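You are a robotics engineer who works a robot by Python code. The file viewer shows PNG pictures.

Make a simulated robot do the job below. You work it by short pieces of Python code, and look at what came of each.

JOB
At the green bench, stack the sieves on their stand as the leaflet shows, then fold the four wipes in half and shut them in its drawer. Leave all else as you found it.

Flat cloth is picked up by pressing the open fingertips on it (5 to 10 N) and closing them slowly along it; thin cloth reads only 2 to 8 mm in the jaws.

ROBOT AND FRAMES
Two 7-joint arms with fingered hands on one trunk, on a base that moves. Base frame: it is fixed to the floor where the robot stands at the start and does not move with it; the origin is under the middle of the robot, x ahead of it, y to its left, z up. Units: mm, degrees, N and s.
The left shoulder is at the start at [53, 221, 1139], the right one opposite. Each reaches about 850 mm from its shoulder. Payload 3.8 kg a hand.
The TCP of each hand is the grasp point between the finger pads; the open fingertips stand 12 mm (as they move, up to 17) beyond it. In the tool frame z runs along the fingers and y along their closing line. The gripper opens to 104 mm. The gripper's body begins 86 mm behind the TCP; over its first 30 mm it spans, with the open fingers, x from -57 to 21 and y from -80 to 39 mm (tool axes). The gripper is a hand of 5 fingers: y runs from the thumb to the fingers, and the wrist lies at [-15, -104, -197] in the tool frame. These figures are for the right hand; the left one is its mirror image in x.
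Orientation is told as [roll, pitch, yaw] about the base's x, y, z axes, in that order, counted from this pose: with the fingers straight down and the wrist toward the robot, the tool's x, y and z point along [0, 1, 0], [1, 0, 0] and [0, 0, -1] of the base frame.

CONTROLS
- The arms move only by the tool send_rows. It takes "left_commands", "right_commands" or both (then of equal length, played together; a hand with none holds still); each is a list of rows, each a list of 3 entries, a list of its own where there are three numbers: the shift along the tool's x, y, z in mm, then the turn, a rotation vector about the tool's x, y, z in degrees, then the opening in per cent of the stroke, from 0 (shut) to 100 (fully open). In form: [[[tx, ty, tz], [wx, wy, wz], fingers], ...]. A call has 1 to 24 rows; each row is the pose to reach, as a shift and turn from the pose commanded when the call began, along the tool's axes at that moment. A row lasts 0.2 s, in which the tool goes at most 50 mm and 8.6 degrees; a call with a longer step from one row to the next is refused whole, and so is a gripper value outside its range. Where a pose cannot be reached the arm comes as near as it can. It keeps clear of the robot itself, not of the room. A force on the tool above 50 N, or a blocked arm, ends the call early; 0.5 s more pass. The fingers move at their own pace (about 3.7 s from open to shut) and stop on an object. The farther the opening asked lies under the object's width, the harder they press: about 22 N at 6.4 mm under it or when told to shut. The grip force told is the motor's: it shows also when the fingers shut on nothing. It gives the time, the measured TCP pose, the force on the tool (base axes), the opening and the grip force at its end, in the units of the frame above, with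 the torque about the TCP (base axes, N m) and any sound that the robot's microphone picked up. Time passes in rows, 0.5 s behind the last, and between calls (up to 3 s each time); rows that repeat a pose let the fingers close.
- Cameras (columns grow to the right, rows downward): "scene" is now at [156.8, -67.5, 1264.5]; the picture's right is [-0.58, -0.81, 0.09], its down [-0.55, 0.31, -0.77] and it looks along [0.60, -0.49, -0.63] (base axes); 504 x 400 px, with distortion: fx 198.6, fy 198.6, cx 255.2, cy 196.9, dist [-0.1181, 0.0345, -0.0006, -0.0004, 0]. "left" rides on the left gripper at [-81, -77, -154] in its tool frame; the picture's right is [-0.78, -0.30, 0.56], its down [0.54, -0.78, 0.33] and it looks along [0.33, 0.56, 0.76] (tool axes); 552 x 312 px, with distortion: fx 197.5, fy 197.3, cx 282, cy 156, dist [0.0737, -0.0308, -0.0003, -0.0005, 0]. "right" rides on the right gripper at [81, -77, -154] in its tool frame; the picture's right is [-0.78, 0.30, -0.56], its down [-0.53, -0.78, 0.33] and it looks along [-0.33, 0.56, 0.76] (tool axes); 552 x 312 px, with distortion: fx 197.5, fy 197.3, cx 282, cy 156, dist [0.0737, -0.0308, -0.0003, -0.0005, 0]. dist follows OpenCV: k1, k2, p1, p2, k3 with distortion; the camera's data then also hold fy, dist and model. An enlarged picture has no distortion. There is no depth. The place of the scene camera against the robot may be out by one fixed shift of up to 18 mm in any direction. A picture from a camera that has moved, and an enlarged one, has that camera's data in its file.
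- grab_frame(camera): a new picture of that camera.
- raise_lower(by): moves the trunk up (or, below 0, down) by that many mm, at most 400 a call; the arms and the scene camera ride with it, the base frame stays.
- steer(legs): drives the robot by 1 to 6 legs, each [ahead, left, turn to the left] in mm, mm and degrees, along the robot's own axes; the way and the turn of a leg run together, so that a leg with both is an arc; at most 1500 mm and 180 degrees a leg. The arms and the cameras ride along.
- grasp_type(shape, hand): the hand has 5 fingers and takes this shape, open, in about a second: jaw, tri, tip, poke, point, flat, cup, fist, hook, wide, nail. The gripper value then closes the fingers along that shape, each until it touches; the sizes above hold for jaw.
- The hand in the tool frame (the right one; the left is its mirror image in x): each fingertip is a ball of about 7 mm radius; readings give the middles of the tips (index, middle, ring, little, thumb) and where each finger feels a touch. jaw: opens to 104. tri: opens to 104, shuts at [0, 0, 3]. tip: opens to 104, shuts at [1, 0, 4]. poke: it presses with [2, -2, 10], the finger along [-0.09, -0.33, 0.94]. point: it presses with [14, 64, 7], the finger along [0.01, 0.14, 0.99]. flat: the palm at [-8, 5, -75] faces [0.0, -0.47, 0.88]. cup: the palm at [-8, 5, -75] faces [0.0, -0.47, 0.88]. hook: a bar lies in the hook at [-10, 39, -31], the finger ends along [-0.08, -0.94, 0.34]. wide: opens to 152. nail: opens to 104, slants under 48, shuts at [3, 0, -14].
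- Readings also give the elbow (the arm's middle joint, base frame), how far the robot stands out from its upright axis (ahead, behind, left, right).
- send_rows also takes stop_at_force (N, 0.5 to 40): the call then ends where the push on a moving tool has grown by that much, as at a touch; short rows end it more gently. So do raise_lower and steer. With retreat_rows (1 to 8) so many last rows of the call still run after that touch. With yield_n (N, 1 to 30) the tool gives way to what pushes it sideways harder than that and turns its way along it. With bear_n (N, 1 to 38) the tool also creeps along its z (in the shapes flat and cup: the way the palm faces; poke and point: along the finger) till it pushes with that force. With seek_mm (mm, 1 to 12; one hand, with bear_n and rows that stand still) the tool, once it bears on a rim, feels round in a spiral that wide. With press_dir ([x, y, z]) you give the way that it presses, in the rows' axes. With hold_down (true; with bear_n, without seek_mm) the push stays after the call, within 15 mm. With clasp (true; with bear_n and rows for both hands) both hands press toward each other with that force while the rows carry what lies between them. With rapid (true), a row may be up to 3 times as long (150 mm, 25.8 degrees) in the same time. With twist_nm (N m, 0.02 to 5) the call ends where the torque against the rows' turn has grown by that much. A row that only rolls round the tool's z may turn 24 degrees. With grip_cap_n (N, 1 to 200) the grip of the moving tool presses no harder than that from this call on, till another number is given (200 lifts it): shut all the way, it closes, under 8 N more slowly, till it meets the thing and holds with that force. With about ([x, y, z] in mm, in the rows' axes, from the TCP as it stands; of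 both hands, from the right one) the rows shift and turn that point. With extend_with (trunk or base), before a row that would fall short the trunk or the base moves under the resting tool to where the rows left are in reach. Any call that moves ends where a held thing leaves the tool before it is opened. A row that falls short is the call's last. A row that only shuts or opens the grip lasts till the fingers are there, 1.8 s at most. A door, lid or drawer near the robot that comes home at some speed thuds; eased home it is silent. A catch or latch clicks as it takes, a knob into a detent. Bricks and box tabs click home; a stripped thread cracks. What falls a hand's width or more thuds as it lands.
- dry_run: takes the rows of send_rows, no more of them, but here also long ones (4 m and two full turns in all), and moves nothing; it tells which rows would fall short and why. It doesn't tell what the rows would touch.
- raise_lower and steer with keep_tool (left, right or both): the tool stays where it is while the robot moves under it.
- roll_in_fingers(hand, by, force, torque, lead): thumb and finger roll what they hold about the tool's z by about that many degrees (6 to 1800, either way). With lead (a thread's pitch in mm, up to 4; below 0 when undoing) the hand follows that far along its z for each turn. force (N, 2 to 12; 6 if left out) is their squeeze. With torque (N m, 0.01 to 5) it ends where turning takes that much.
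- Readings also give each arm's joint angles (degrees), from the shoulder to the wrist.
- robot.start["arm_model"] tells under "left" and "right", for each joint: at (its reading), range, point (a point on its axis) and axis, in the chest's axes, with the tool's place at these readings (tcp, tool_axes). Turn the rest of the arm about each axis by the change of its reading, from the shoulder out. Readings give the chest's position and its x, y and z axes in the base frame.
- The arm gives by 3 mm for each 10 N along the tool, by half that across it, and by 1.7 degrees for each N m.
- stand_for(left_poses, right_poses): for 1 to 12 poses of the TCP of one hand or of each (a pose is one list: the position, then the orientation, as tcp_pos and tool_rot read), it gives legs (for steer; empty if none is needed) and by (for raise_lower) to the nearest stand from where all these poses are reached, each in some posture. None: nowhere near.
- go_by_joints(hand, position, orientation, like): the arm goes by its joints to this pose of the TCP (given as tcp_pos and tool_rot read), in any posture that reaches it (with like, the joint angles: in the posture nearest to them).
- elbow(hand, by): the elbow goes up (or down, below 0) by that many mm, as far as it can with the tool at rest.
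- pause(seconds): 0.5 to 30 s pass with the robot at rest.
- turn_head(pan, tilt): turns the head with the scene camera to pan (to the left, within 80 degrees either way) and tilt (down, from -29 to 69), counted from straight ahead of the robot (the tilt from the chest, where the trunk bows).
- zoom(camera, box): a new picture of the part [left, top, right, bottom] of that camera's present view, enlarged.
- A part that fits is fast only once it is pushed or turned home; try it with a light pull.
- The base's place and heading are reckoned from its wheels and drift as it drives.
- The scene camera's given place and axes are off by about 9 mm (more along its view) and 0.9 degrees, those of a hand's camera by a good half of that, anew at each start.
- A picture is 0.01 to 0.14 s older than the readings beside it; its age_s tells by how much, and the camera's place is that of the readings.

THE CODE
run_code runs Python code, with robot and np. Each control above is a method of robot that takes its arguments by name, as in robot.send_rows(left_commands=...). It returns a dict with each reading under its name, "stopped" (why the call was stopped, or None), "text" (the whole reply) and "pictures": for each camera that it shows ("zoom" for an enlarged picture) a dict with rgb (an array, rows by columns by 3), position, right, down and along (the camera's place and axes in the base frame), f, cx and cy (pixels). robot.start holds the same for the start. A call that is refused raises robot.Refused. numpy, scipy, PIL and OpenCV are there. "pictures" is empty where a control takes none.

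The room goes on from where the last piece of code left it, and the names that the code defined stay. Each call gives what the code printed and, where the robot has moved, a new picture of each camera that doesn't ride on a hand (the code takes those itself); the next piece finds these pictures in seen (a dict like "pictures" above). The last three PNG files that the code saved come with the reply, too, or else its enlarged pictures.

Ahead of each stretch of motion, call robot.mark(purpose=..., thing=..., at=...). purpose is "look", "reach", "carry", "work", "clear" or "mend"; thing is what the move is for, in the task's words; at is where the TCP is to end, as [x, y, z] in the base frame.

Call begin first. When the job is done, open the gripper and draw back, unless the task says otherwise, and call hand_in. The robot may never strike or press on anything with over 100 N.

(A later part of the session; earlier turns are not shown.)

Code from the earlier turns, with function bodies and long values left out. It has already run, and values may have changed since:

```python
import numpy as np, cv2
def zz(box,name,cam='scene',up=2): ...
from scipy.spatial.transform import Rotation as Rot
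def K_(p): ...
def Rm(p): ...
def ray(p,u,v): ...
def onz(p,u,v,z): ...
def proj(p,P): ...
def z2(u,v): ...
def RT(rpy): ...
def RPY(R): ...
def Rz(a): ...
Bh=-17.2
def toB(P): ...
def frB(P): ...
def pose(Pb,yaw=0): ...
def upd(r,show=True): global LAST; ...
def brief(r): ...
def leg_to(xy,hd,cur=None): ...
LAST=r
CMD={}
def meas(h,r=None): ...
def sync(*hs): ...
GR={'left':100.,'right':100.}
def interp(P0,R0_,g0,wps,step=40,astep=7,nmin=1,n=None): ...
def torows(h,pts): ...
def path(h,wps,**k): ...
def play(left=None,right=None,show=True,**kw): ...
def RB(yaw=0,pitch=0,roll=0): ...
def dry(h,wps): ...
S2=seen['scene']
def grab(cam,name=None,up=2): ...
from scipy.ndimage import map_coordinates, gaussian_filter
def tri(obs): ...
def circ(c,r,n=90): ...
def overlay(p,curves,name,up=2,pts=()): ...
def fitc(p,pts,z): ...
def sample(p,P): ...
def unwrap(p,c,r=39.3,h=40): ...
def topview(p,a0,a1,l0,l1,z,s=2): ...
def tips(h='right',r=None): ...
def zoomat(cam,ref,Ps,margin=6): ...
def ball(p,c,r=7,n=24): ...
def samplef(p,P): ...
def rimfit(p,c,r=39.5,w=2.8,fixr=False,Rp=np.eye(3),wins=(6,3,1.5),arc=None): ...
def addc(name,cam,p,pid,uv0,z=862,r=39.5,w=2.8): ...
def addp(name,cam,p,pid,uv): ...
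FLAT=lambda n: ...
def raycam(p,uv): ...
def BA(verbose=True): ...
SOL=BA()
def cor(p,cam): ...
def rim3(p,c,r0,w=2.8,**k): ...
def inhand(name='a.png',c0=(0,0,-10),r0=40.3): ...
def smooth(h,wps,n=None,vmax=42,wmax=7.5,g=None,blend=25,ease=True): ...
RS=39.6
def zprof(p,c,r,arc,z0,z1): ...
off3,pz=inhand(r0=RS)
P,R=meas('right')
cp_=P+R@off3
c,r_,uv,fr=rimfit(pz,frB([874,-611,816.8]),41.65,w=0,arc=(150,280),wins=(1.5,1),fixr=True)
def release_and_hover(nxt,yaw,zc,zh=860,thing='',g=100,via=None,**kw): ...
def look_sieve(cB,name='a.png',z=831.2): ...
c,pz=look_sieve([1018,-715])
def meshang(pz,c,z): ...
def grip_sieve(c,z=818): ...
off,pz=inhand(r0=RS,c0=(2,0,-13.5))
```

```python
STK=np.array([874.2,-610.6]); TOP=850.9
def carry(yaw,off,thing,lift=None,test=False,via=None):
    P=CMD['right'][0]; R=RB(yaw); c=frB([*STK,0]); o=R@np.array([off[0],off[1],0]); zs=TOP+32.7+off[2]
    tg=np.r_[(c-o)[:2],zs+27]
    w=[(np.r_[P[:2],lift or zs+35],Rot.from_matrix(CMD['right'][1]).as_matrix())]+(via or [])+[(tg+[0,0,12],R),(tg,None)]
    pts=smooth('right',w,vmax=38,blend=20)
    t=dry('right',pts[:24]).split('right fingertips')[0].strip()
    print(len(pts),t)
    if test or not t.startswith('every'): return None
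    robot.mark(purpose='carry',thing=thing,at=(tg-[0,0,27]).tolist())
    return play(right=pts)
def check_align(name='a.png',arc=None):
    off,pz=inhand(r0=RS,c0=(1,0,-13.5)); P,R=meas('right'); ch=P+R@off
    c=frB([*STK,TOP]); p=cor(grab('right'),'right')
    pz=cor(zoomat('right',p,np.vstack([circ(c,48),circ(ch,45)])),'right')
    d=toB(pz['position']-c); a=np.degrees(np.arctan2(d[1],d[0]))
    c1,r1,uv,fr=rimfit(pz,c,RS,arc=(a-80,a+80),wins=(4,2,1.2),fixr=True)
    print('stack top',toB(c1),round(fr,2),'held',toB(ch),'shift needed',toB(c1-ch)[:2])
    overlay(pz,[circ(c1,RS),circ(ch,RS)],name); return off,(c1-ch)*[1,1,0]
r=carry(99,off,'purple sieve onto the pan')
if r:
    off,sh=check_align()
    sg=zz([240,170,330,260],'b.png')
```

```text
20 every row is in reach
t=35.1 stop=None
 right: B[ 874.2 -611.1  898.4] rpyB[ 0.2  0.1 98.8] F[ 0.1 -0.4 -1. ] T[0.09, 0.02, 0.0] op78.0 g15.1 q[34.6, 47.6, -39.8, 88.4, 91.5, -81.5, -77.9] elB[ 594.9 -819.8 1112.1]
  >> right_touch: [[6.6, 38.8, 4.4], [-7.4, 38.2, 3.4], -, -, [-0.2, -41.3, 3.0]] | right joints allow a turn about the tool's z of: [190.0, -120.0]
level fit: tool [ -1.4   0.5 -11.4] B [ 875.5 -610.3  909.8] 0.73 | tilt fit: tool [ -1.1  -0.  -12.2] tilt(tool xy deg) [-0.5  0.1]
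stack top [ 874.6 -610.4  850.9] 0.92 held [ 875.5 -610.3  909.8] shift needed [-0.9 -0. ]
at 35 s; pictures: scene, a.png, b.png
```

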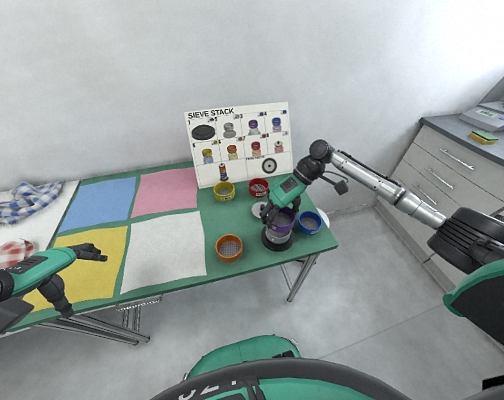

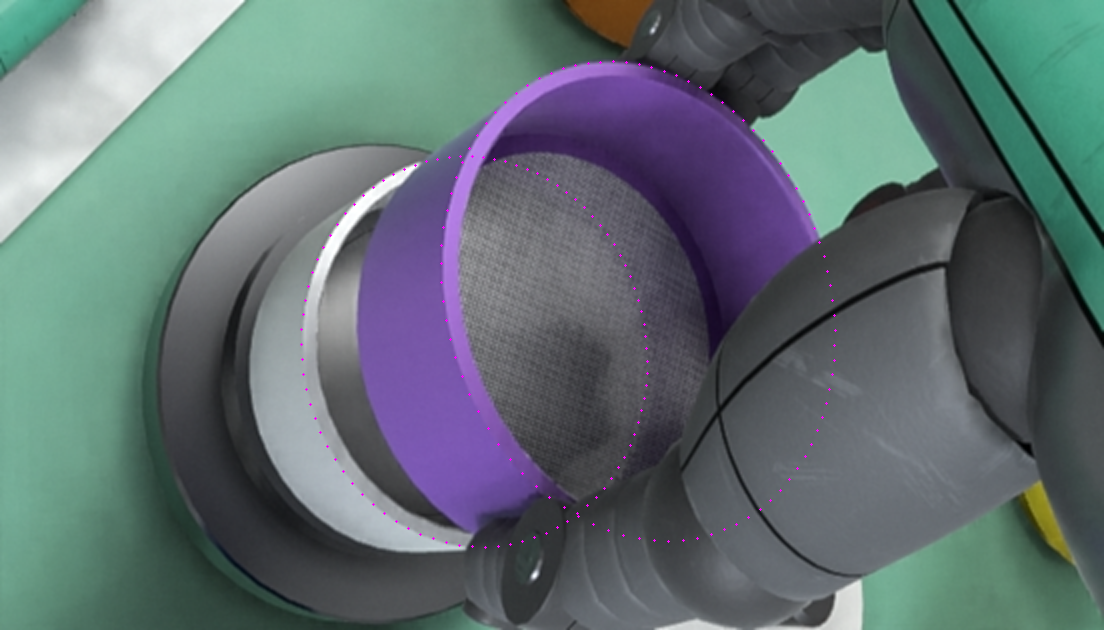

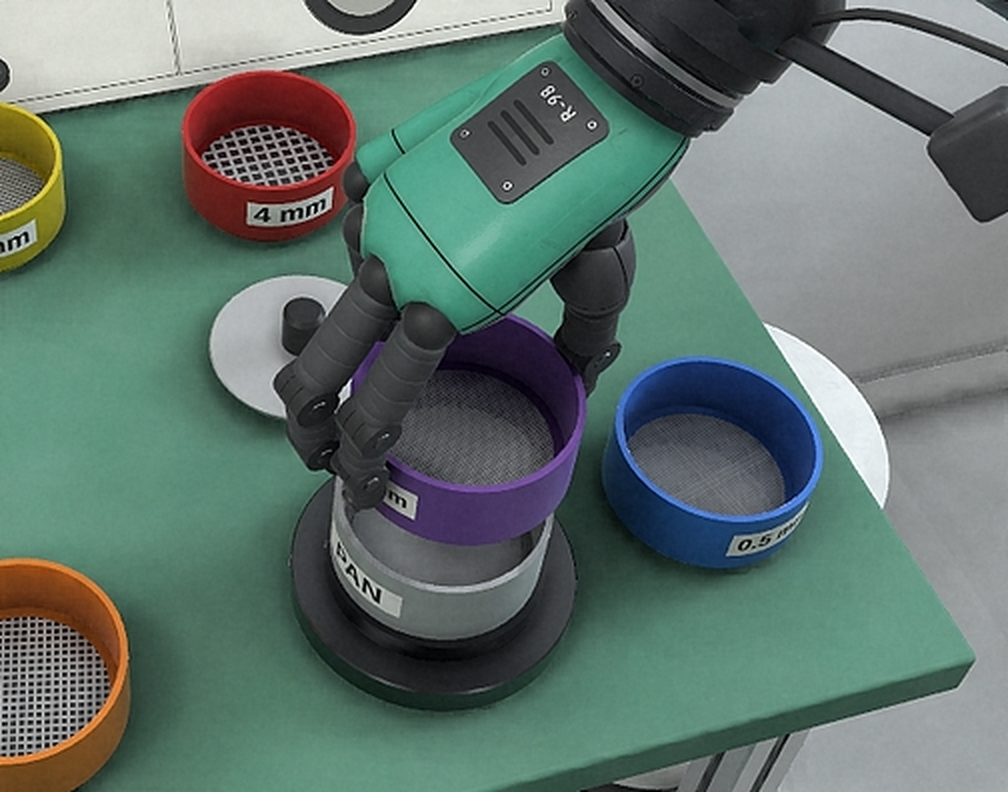

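```python
def seat(sh,off):
    P=CMD['right'][0]+sh; zs=TOP+32.7+off[2]
    pts=path('right',[(np.r_[P[:2],zs+11],None,None,8),(np.r_[P[:2],zs-7],None,None,2.5)])
    r=play(right=pts,stop_at_force=6)
    off2,pz=inhand(r0=RS,c0=(1,0,-13.5)); P,R=meas('right'); c=P+R@off2
    d=toB(pz['position']-c); a=np.degrees(np.arctan2(d[1],d[0]))
    print('rim above former top',c[2]-TOP,[(float(a_),b_) for a_,b_ in zprof(pz,c,RS,(a-25,a+25),TOP-40,TOP+40)])
    return c
c=seat(sh*0.8,off)
sg=zz([240,170,330,260],'b.png')
```

```text
t=38.0 stop=stopped in row 10 (right hand): the force on the tool changed by as much as was asked; the commanded pose now lies on the row's line, as far along as the tool got
 right: B[ 873.  -610.3  869.4] rpyB[ 0.2 -0.1 99.3] F[-0.6  0.   1. ] T[0.15, -0.03, -0.03] op75.2 g15.1 q[33.3, 45.7, -40.7, 84.8, 90.3, -79.8, -81.5] elB[ 593.9 -812.7 1102.9]
  >> right_touch: [[6.2, 37.5, 4.5], [-9.2, 37.2, 4.3], -, -, [-0.1, -42.5, 2.5]] | right joints allow a turn about the tool's z of: [200.0, -120.0] | stopped in row 10 (right hand): the force on the tool changed by as much as was asked; the commanded pose now lies on the row's line, as far along as the tool got
level fit: tool [ -1.8   0.2 -11.6] B [ 874.8 -609.9  881. ] 0.72 | tilt fit: tool [ -1.8  -0.  -11.7] tilt(tool xy deg) [-0.3 -0.3]
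rim above former top 30.055218591123435 [(812.8, 9.36), (846.7, 5.63), (881.2, 3.65), (885.6, 4.36)]
at 38 s; pictures: scene, a.png, b.png
```

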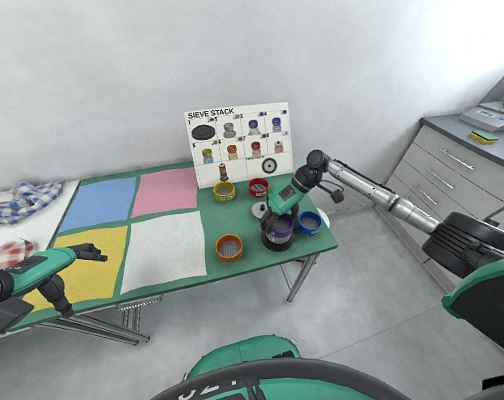

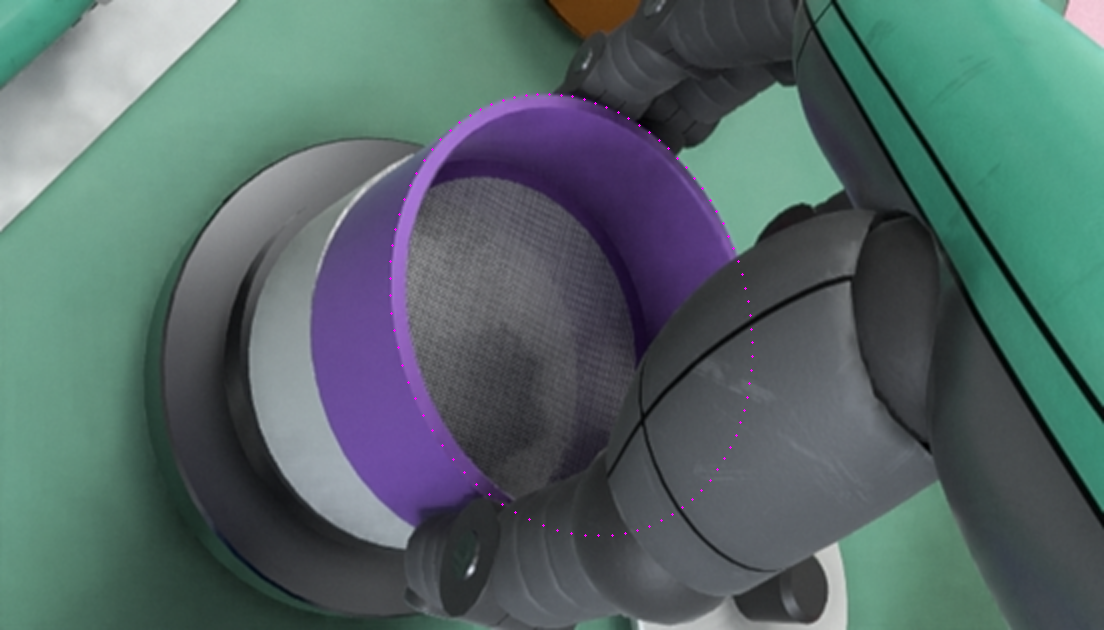

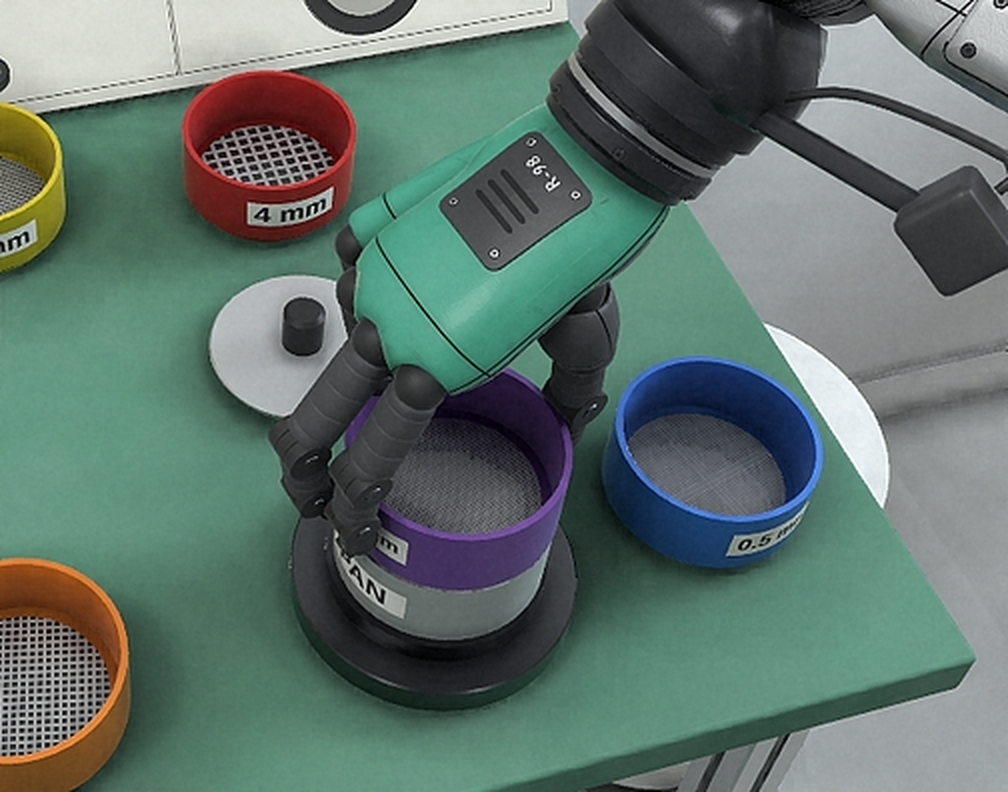

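```python
TOP=882.5; STK=np.array([874.6,-610.2])
r=release_and_hover([882,-732],62,920,thing='blue sieve')
print(toB(CMD['right'][0]))
c,pz=look_sieve([882,-732]); print(meshang(pz,c,800))
sg=zz([240,170,340,270],'b.png')
```

```text
t=41.8 stop=None
 right: B[ 882.2 -732.6  859.1] rpyB[ 0.   0.  61.6] F[ 0.3 -0.5 -0.2] T[0.09, 0.03, 0.04] op98.7 g0.1 q[16.5, 60.2, -27.5, 87.2, 94.5, -58.8, -63.7] elB[ 526.7 -862.7 1131.8]
  >> right joints allow a turn about the tool's z of: [160.0, -130.0]
[ 882. -732.  860.]
z fixed [ 883.5 -731.9  831.2] 39.99 0.83 r fixed [ 882.4 -732.2  833.1] 0.83
[(13.6, np.float64(1.0), 66085), (13.9, np.float64(0.99), 48825), (70.8, np.float64(0.88), 17365), (13.8, np.float64(2.04), 17214)]
at 42 s; pictures: scene, a.png, b.png
```

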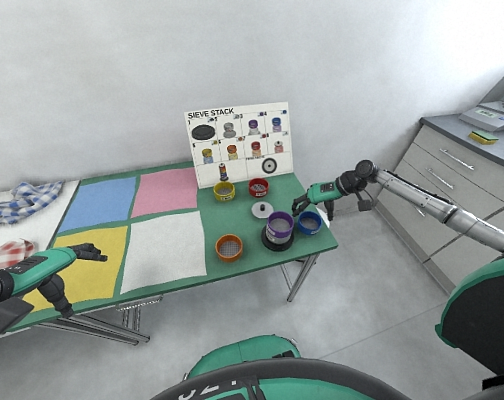

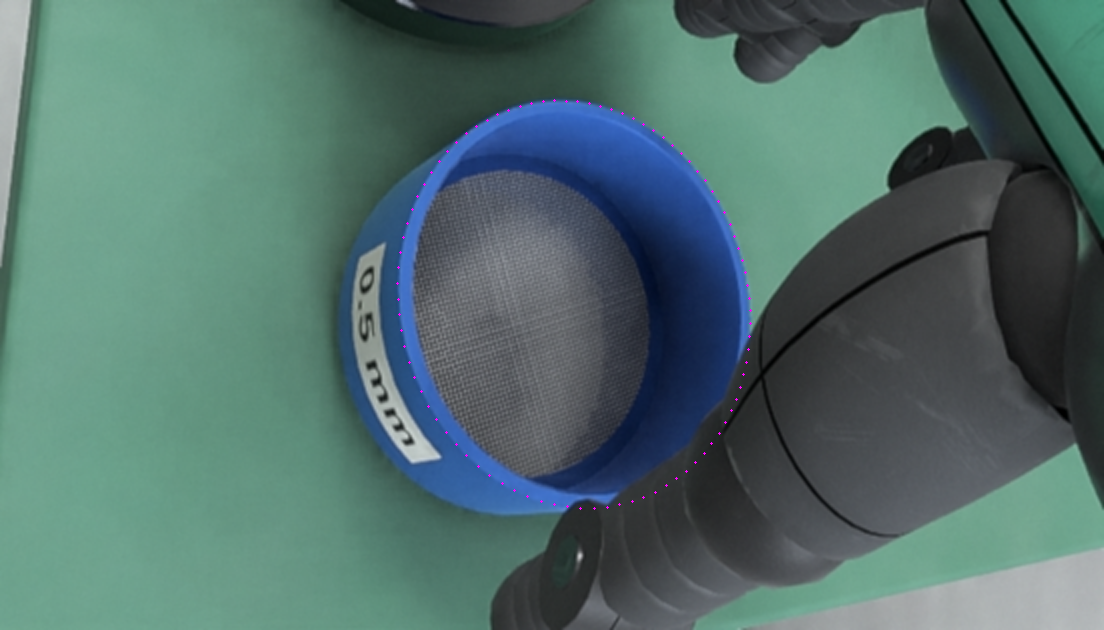

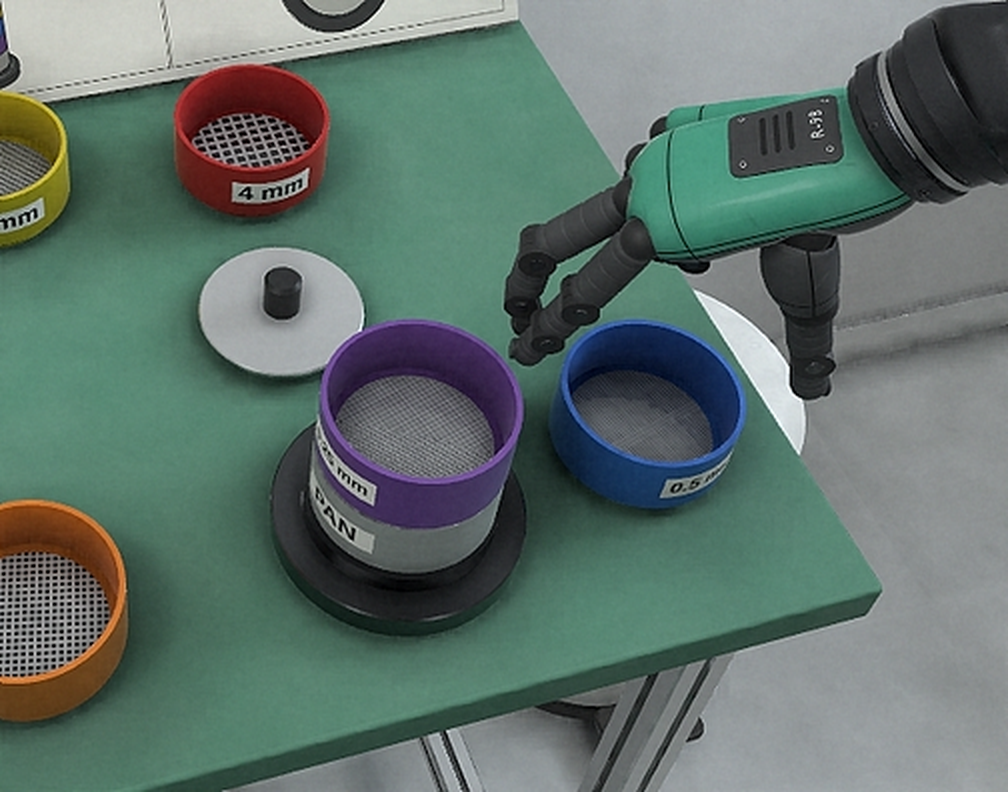

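```python
r=grip_sieve(c+frB([0.5,0,0]))
off,pz=inhand(r0=RS,c0=(1,0,-13.5))
if 70<r['right_opening']<82 and np.abs(off[:2]).max()<4:
    r=carry(-27,off,'blue sieve onto the stack')
    if r:
        off,sh=check_align()
        sg=zz([240,160,340,260],'b.png')
```

```text
t=44.1 stop=None
 right: B[ 883.7 -733.5  817.6] rpyB[ 0.   0.2 61.7] F[-0.2 -0.1 -0.1] T[0.02, -0.03, 0.0] op74.2 g15.4 q[17.8, 56.0, -30.8, 80.4, 94.1, -56.6, -68.8] elB[ 534.3 -850.  1115.1]
  >> left_mean force: [0.02, 0.3, 0.12] | right_mean force: [-0.17, -0.16, -0.06] | right_touch: [[8.0, 42.1, 3.8], [-7.4, 41.7, 3.7], -, -, [0.8, -36.6, 3.0]] | right joints allow a turn about the tool's z of: [260.0, -120.0]
level fit: tool [  2.8   3.7 -14.8] B [ 883.  -728.8  832.4] 0.79 | tilt fit: tool [  3.    3.3 -15.3] tilt(tool xy deg) [-0.7 -0.3]
17 every row is in reach
t=48.0 stop=None
 right: B[ 870.9 -611.6  926.7] rpyB[ -0.1  -0.2 -27.2] F[ 0.  -0.4 -0.9] T[0.05, -0.0, 0.04] op73.8 g15.1 q[16.6, 44.0, -36.2, 124.0, 9.4, -92.5, 70.9] elB[ 542.  -807.  1067.9]
  >> right_touch: [[8.4, 41.3, 4.3], [-7.2, 41.3, 4.7], -, -, [1.5, -37.3, 2.5]] | right joints allow a turn about the tool's z of: [30.0, -250.0]
level fit: tool [  3.    4.4 -14.6] B [ 876.1 -610.9  941.3] 0.79 | tilt fit: tool [  3.1   4.  -15. ] tilt(tool xy deg) [-0.7 -0.1]
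stack top [ 873.2 -606.   882.5] 0.58 held [ 876.1 -610.9  941.3] shift needed [-2.9  4.9]
at 48 s; pictures: scene, a.png, b.png
```

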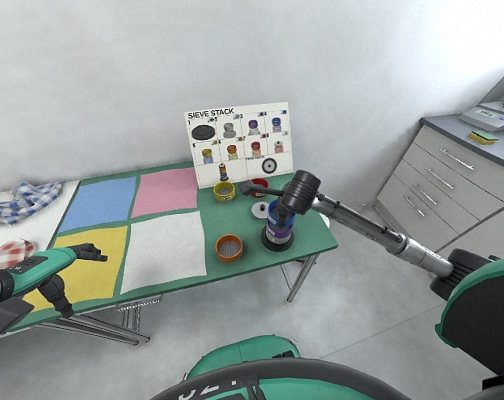

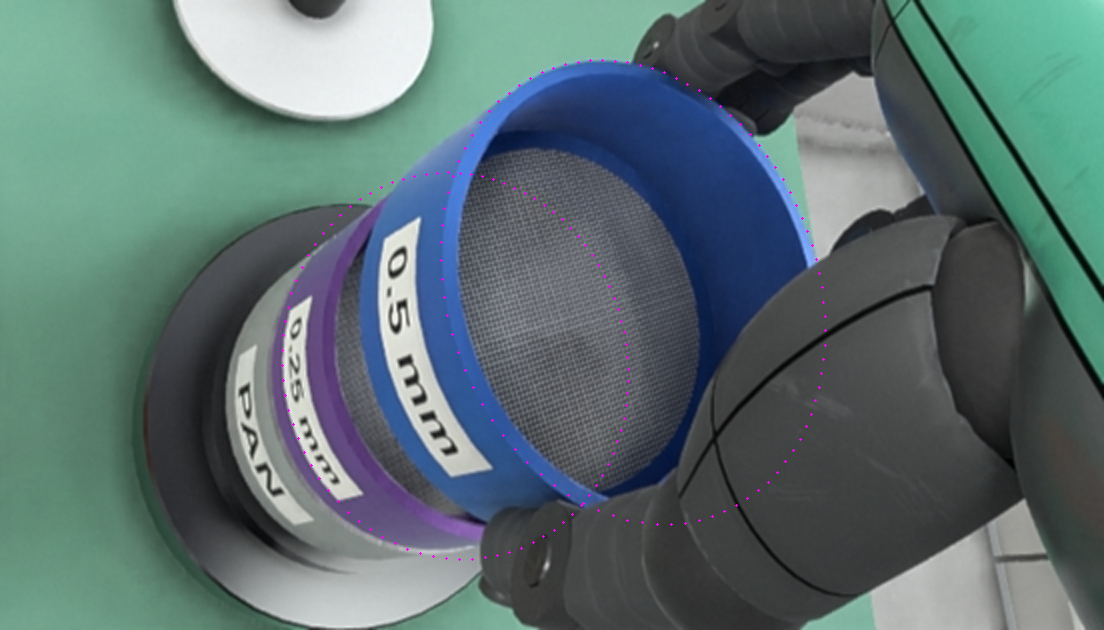

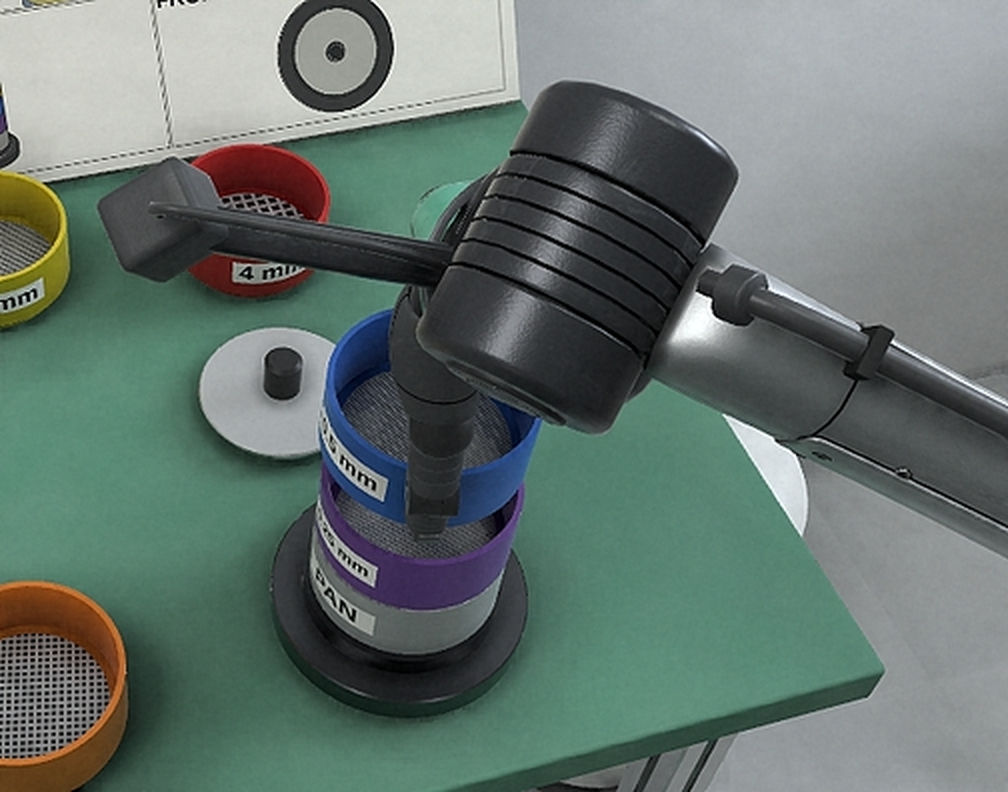

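```python
def align2(name='a.png',c0=None):
    off,pz=inhand(r0=RS,c0=(1,0,-13.5)); P,R=meas('right'); ch=P+R@off
    c=frB([*STK,TOP]) if c0 is None else c0; p=cor(grab('right'),'right')
    pz=cor(zoomat('right',p,np.vstack([circ(c-[0,0,33],48),circ(ch,45)])),'right')
    d=toB(pz['position']-c); a=np.degrees(np.arctan2(d[1],d[0]))
    im=pz['rgb'].astype(np.float32); G=np.sqrt(sum(gaussian_filter(im[...,i],1,order=o)**2 for i in range(3) for o in ((0,1),(1,0)))); G=np.minimum(G,6)
    t=np.radians(np.linspace(a-60,a+60,60)+Bh); e=np.c_[np.cos(t),np.sin(t),0*t]
    M=np.vstack([e*RS,e*(RS-2.8),e*RS-[0,0,32.9]])
    best=[]
    for dx in np.arange(-5,5.01,0.25):
        for dy in np.arange(-5,5.01,0.25):
            uv=proj(pz,c+M+[dx,dy,0]); best.append((map_coordinates(G,[uv[:,1],uv[:,0]],order=1).mean(),dx,dy))
    s,dx,dy=max(best); c1=c+[dx,dy,0]
    print('stack top',toB(c1),round(float(s),2),'held',toB(ch),'shift needed',toB(c1-ch)[:2])
    overlay(pz,[c1+M,circ(ch,RS)],name); return off,(c1-ch)*[1,1,0]
off,sh=align2()
```

```text
level fit: tool [  3.    4.4 -14.6] B [ 876.2 -610.9  941.3] 0.85 | tilt fit: tool [  3.2   3.9 -15.2] tilt(tool xy deg) [-0.8  0. ]
stack top [ 875.9 -613.7  882.5] 5.92 held [ 876.2 -610.9  941.3] shift needed [-0.2 -2.8]
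at 48 s; pictures: a.png
```

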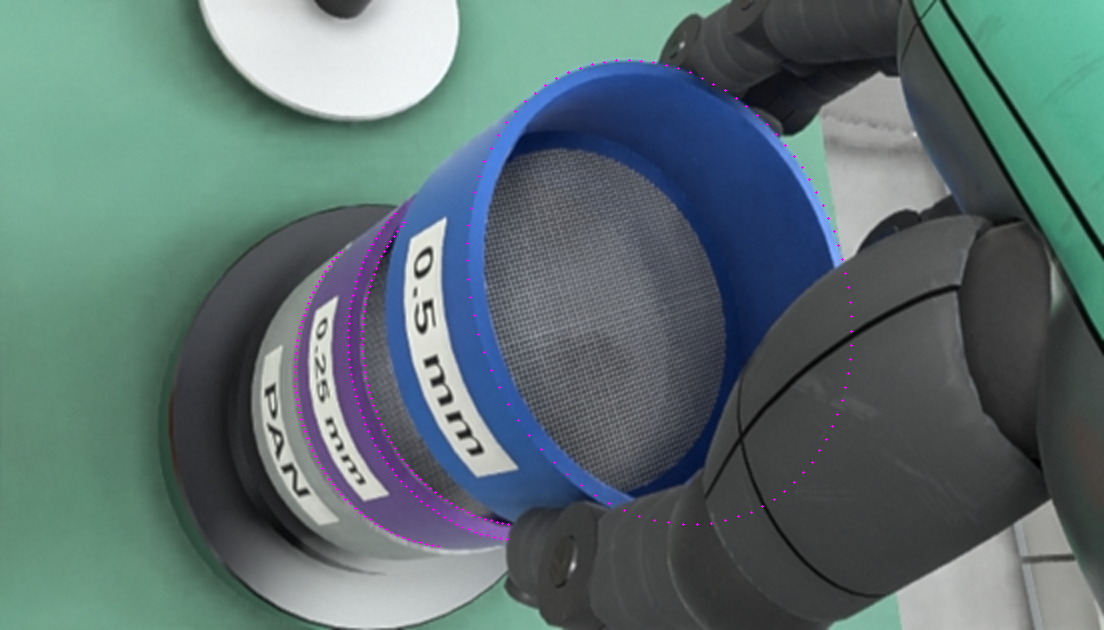

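```python
def tfit(pz,c,M,rng=5):
    im=pz['rgb'].astype(np.float32); G=np.sqrt(sum(gaussian_filter(im[...,i],0.8,order=o)**2 for i in range(3) for o in ((0,1),(1,0)))); G=np.minimum(G,10)
    best=[]
    for dx in np.arange(-rng,rng+.01,0.25):
        for dy in np.arange(-rng,rng+.01,0.25):
            uv=proj(pz,c+M+[dx,dy,0]); best.append((map_coordinates(G,[uv[:,1],uv[:,0]],order=1).mean(),dx,dy))
    s,dx,dy=max(best); return c+[dx,dy,0]
def scene_align(zh,name='b.png'):
    S=cor(grab('scene'),'scene'); c=frB([STK[0]+4,STK[1],TOP+1]); ch=c.copy(); ch[2]=zh+1
    pz=cor(zoomat('scene',S,np.vstack([circ(c-[0,0,33],50),circ(ch,50)])),'scene')
    d=toB(pz['position']-c); a=np.degrees(np.arctan2(d[1],d[0]))
    t=np.radians(np.linspace(a-85,a+85,60)+Bh); e=np.c_[np.cos(t),np.sin(t),0*t]; r=40.2
    M=np.vstack([e*r,e*(r-2.8),e*r-[0,0,32.7]])
    c1=tfit(pz,c,M); c2=tfit(pz,ch,M); print('scene: top',toB(c1),'held',toB(c2),'shift',toB(c1-c2)[:2],'view from',a)
    overlay(pz,[c1+M,c2+M],name)
scene_align(941.3)
```

```text
scene: top [ 879.2 -612.1  883.5] held [ 878.6 -610.2  942.3] shift [ 0.6 -1.9] view from 150.22000077119426
at 48 s; pictures: b.png
```

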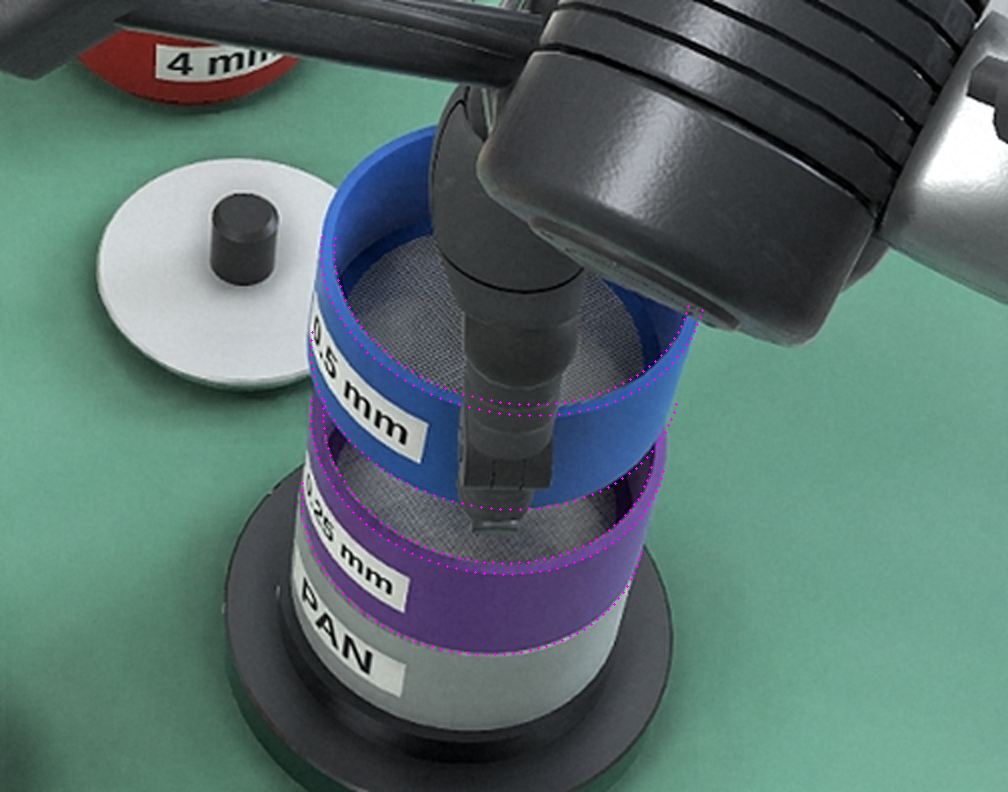

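```python
c=seat(frB([0,-2.0,0]),off)
sg=zz([240,160,340,260],'b.png')
```

```text
t=50.8 stop=stopped in row 10 (right hand): the force on the tool changed by as much as was asked; the commanded pose now lies on the row's line, as far along as the tool got
 right: B[ 870.9 -613.5  899.6] rpyB[ -0.2  -0.1 -27.1] F[-0.  -0.3  1.4] T[0.04, 0.05, 0.01] op71.8 g15.5 q[14.5, 43.7, -37.2, 121.1, 7.2, -88.4, 71.7] elB[ 534.1 -805.1 1064.1]
  >> right_touch: [[8.3, 41.6, 4.0], [-7.3, 40.7, 3.5], -, -, [1.6, -37.6, 3.4]] | right joints allow a turn about the tool's z of: [40.0, -250.0] | stopped in row 10 (right hand): the force on the tool changed by as much as was asked; the commanded pose now lies on the row's line, as far along as the tool got
level fit: tool [  4.2   3.4 -16.1] B [ 875.8 -611.2  915.7] 0.82 | tilt fit: tool [  4.    3.8 -15.5] tilt(tool xy deg) [ 0.5 -0.1]
rim above former top 33.21546483748216 [(843.0, 3.68), (854.6, 2.21), (862.7, 7.82), (867.1, 5.56), (870.1, 6.69), (876.7, 9.7), (884.6, 1.87), (892.4, 15.44), (896.2, 8.14), (901.5, 8.4), (903.1, 3.35), (906.5, 16.05), (915.8, 1.95), (920.7, 4.7)]
at 51 s; pictures: scene, a.png, b.png
```

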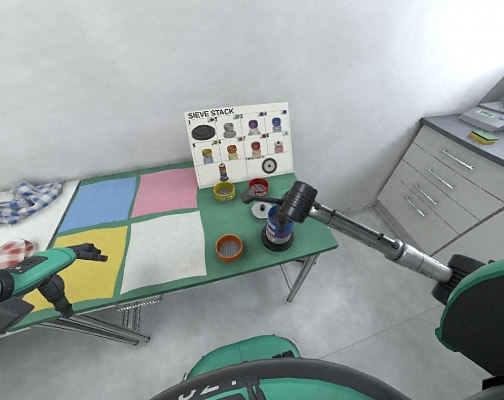

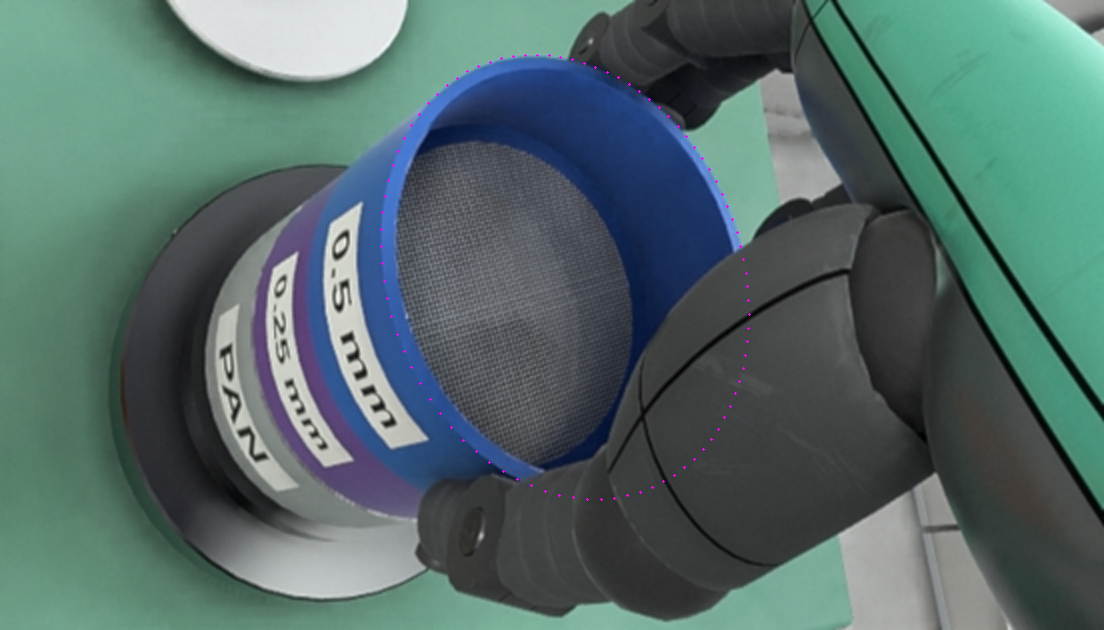

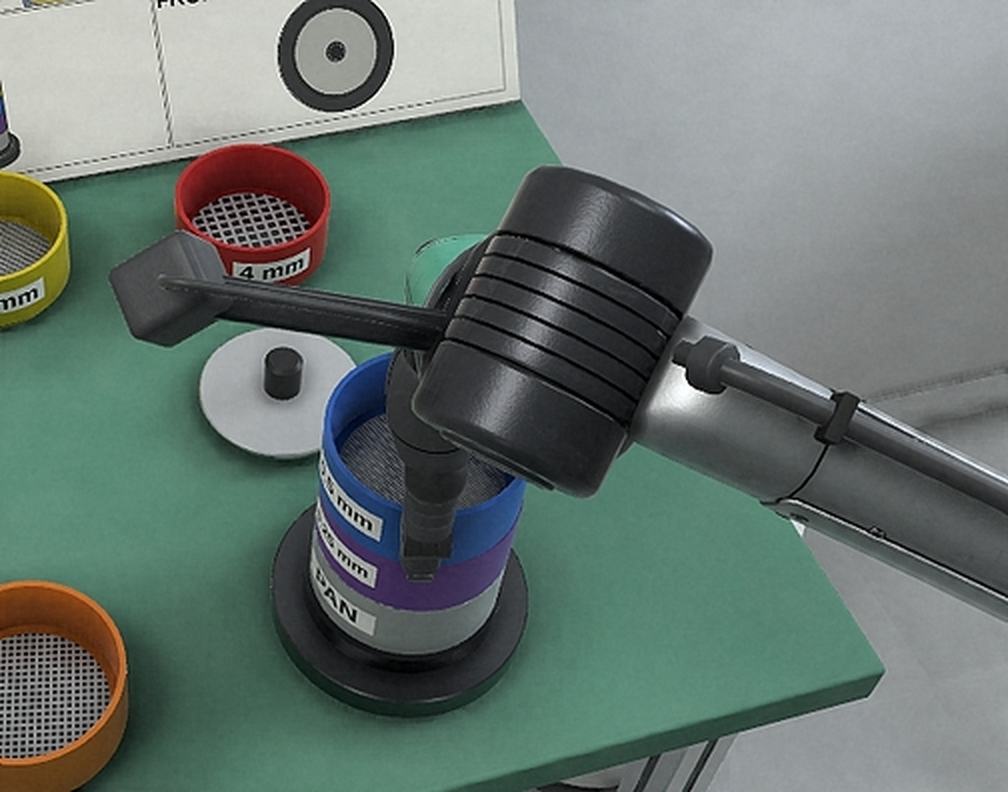

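```python
TOP=915.3
def RBt(yaw,tilt=0): return RB(yaw)@Rot.from_euler('y',-tilt,degrees=True).as_matrix()
print('wrist for tilt +15 at yaw 90',toB(RBt(90,15)@np.array([-15,-104,-197.])))
for px in [(250,338),(250,360)]:
    S=cor(S2,'scene'); print(px,[toB(onz(S,*px,z))-[448,-394,0] for z in (780,300)])
print(toB([*LAST['robot x, y, heading'][:2],0]))
def short(t):
    t=t.split('right fingertips')[0].split('left fingertips')[0].strip()
    return 'ok' if t.startswith('every') else t[22:140]
ST=[875,-610]
for da in (50,70,90):
  for tilt in (0,10):
    seq={'yellow':[(ST+[960],-27,0),([1113,-477,900],65,tilt),([1113,-477,818],65,tilt),([1100,-477,960],60,tilt),(ST+[965],-11,tilt),(ST+[935],-11,tilt)],
    'orange':[(ST+[990],-11,0),([864,-446,990],-30,0),([864,-446,818],-30,0),([864,-446,1000],-30,0),(ST+[1000],90,0)],
    'red':[(ST+[1030],90,0),([1098,-613,950],80,tilt),([1098,-613,818],80,tilt),([1030,-613,1030],70,tilt),(ST+[1040],6,tilt),(ST+[1000],6,tilt)],
    'lid':[(ST+[1060],6,0),([1000,-597,1060],100,0),([1000,-597,815],100,0),([1000,-597,1060],100,0),(ST+[1060],90,0)]}
    for k,v in seq.items():
        if tilt and k in('orange','lid'): continue
        print(da,tilt,k,short(dry('right',[(frB(np.array(p)-[da,0,0]),RBt(y,t),60) for p,y,t in v])))
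```

```text
wrist for tilt +15 at yaw 90 [ -36.5 -104.   194.2]
(250, 338) [array([173.3, -49.5, 780. ]), array([223.9, -63.1, 300. ])]
(250, 360) [array([127.9, -36.9, 780. ]), array([141.7, -40.2, 300. ])]
[ 448.7 -394.8    0. ]
50 0 yellow short: row 3 (row 3: the arm is stretched; short by 7.0 mm and 0.0 degrees; another posture of the arm reaches the las
50 0 orange ok
50 0 red short: row 3 (row 3: the arm is stretched; short by 57.0 mm and 0.0 degrees; another posture of the arm reaches the la
50 0 lid ok
50 10 yellow ok
50 10 red ok
70 0 yellow ok
70 0 orange ok
70 0 red short: row 3, 5 (row 3: the arm is stretched; short by 8.0 mm and 0.0 degrees; another posture of the arm reaches the 
70 0 lid short: row 1 (row 1: joint 4 at its end (1 is at the shoulder); short by 23.0 mm and 4.0 degrees; another posture of t
70 10 yellow ok
70 10 red short: row 5 (row 5: joint 4 at its end (1 is at the shoulder); short by 13.0 mm and 5.0 degrees; the last pose is in 
90 0 yellow short: row 5 (row 5: joint 4 at its end (1 is at the shoulder); short by 8.0 mm and 2.0 degrees; another posture of th
90 0 orange short: row 1, 2, 5 (row 1: joint 4 at its end (1 is at the shoulder); short by 18.0 mm and 2.0 degrees; another postur
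90 0 red short: row 5, 6 (row 5: joint 4 at its end (1 is at the shoulder); short by 22.0 mm and 8.0 degrees; the last pose is 
90 0 lid short: row 1, 2 (row 1: joint 4 at its end (1 is at the shoulder); short by 54.0 mm and 9.0 degrees; another posture o
90 10 yellow ok
90 10 red short: row 5, 6 (row 5: joint 4 at its end (1 is at the shoulder); short by 31.0 mm and 12.0 degrees; the last pose is
at 51 s; pictures: scene
```

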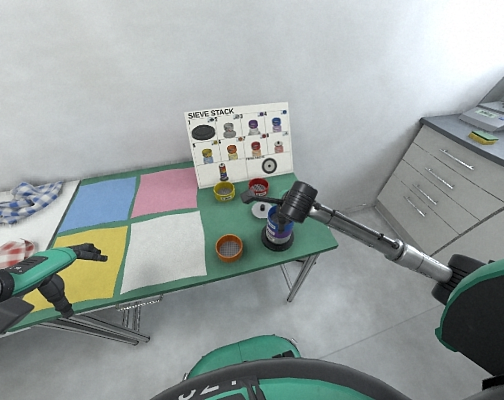

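```python
P,R=CMD['right']
robot.mark(purpose='clear',thing='let go of the blue sieve',at=np.r_[P[:2],960].tolist())
play(right=[(P,R,88)]+smooth('right',[(np.r_[P[:2],960],None,100)]),show=False)
tg=frB([1113,-477,862])
robot.mark(purpose='reach',thing='yellow sieve',at=np.r_[tg[:2],818].tolist())
r=robot.steer(legs=[[52,0,0]]); upd(r,False); sync(); print(r['stopped'],r['robot x, y, heading'],toB(r['right_tcp_pos']),r['stands out'])
S4=cor(grab('scene'),'scene')
pz=cor(zoomat('scene',S4,circ(SOL['yellow'][:3],60)),'scene'); c,r_,uv,fr=rimfit(pz,SOL['yellow'][:3],40.4); print('yellow now',toB(c),r_,fr)
tg=np.r_[(c-frB([6,0,0]))[:2],862]
pts=smooth('right',[(tg+[0,0,45],RBt(65,12)),(tg,None)],blend=20); print(short(dry('right',pts)))
r=play(right=pts)
c,pz=look_sieve(toB(tg)[:2]); print(meshang(pz,c,800))
sg=zz([190,130,310,250],'b.png')
```

```text
None [362.0, -527.8, -18.0] [ 922.7 -614.7  959.1] [490.0, 340.0, 520.0, 490.0]
yellow now [1119.4 -477.   832.3] 40.45219294034407 0.9916666666666667
ok
t=57.9 stop=None
 right: B[1113.  -476.2  862. ] rpyB[-11.8  -0.2  64.8] F[-0.2 -0.2 -0.2] T[0.04, -0.03, 0.0] op101.8 g0.1 q[51.5, 17.9, -52.3, 56.3, 65.4, -50.1, -49.8] elB[ 744.3 -686.5 1105.8]
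  >> right joints allow a turn about the tool's z of: [130.0, -30.0]
z fixed [1111.8 -478.4  831.2] 39.52 0.92 r fixed [1112.1 -478.4  830.9] 0.92
[(1.4, np.float64(1.6), 201010), (1.4, np.float64(1.58), 188196), (46.4, np.float64(1.13), 42496), (46.1, np.float64(1.12), 40343)]
at 58 s; pictures: scene, a.png, b.png
```

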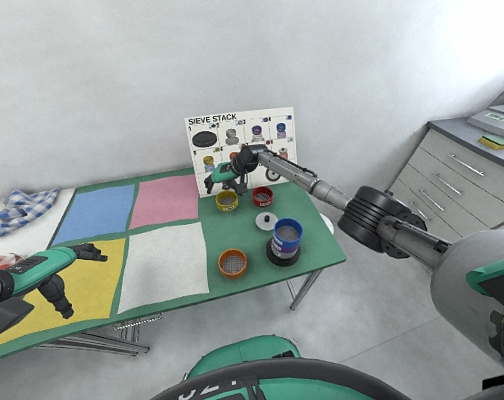

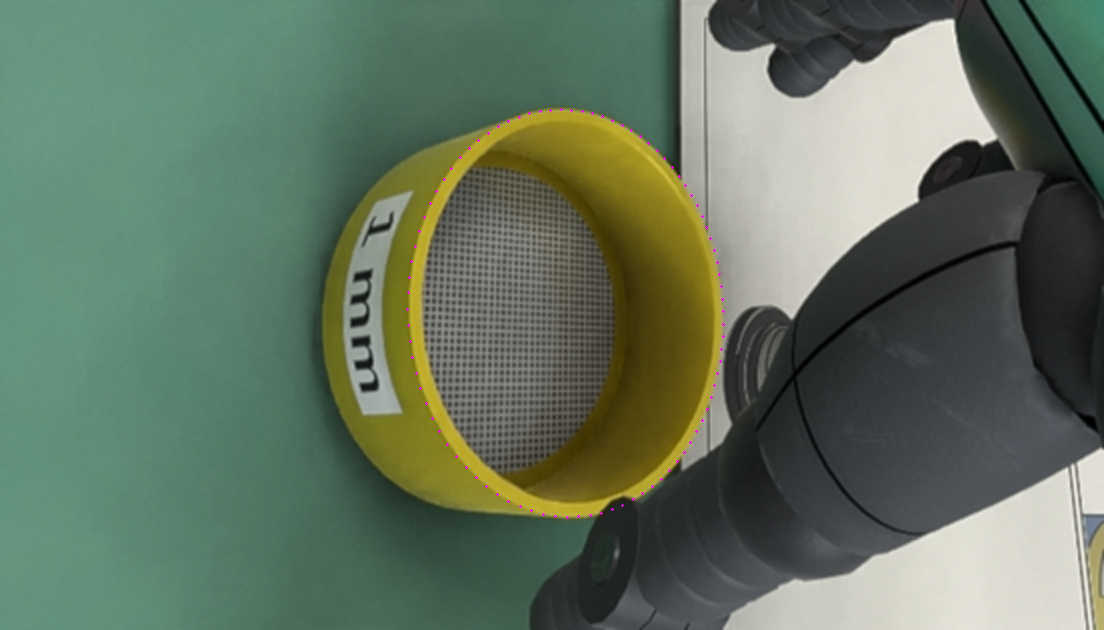

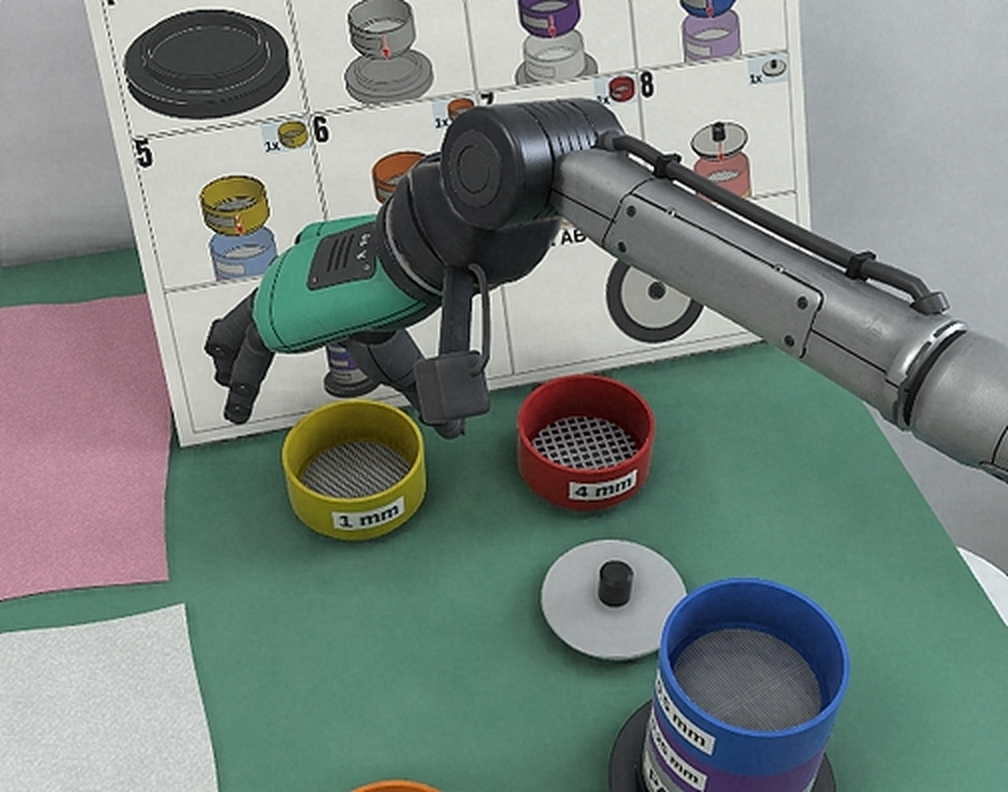

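```python
def carry(dyaw,off,thing,lift=None,test=False,via=None,back=0):
    P,Rc=CMD['right']; R=Rz(dyaw)@Rc; o=R@np.array(off); c=frB([*STK,TOP+32.7])
    tg=c-o+[0,0,25]
    w=[(np.r_[(P-frB([back,0,0]))[:2],lift or tg[2]+8],Rc)]+(via or [])+[(tg+[0,0,12],R),(tg,None)]
    pts=smooth('right',w,vmax=40,blend=20)
    t=short(dry('right',pts[:24])); print(len(pts),t)
    if test or t!='ok': return None
    robot.mark(purpose='carry',thing=thing,at=(tg-[0,0,25]).tolist())
    return play(right=pts)
def seat(sh,off):
    P,R=CMD['right']; P=P+sh; zs=TOP+32.7-(R@off)[2]
    pts=path('right',[(np.r_[P[:2],zs+11],None,None,8),(np.r_[P[:2],zs-7],None,None,2.5)])
    r=play(right=pts,stop_at_force=6)
    off2,pz=inhand(r0=RS,c0=off); P,R=meas('right'); c=P+R@off2
    print('rim above former top',c[2]-TOP)
    return c
r=grip_sieve(c)
off,pz=inhand(r0=RS,c0=(3,0,-13.5))
if 70<r['right_opening']<82 and np.abs(off[:2]).max()<7:
    r=carry(-76,off,'yellow sieve onto the stack',lift=900,back=10,via=[(frB([980,-555,965]),RBt(25,12))])
    if r:
        off,sh=align2()
        scene_align(meas('right')[0][2]+(meas('right')[1]@off)[2])
```

```text
t=60.6 stop=None
 right: B[1112.6 -479.   817.5] rpyB[-11.9  -0.1  64.9] F[ 0.2 -1.  -0.2] T[0.13, 0.01, 0.06] op76.6 g15.0 q[50.1, 13.9, -51.5, 46.9, 67.5, -45.6, -57.6] elB[ 743.4 -667.  1098.1]
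  >> left_mean force: [0.2, 0.39, -0.14] | right_mean force: [-0.1, -0.91, -0.19] | right_touch: [[9.4, 40.0, 3.7], [-7.7, 38.5, 4.1], -, -, [-0.6, -39.9, 3.7]] | right joints allow a turn about the tool's z of: [120.0, -20.0]
level fit: tool [-4.8  6.8 -5.7] B [1118.7 -474.3  824.1] 0.57 | tilt fit: tool [-5.4  7.5 -4.6] tilt(tool xy deg) [-10.8  -0.4]
14 ok
t=63.9 stop=None
 right: B[ 868.5 -606.5  966.5] rpyB[-12.1   0.  -10.7] F[ 0.1 -0.5 -0.8] T[0.06, 0.01, 0.03] op74.2 g15.0 q[21.6, 52.1, -43.4, 137.0, 13.4, -100.0, 60.5] elB[ 600. -836. 1101.]
  >> right_touch: [[8.1, 36.8, 4.1], [-8.5, 38.9, 4.0], -, -, [0.2, -39.9, 3.2]] | right joints allow a turn about the tool's z of: [20.0, -250.0]
level fit: tool [ -2.8  -1.3 -14.1] B [ 867.3 -606.   980.8] 0.6 | tilt fit: tool [ -3.   -0.8 -13.3] tilt(tool xy deg) [-11.2   0.1]
stack top [ 877.  -612.9  915.3] 5.09 held [ 867.3 -606.   980.8] shift needed [ 9.7 -6.8]
scene: top [ 878.4 -611.3  916.3] held [ 873.3 -610.   981.8] shift [ 5.1 -1.3] view from 145.67290379390857
at 64 s; pictures: scene, a.png, b.png
```

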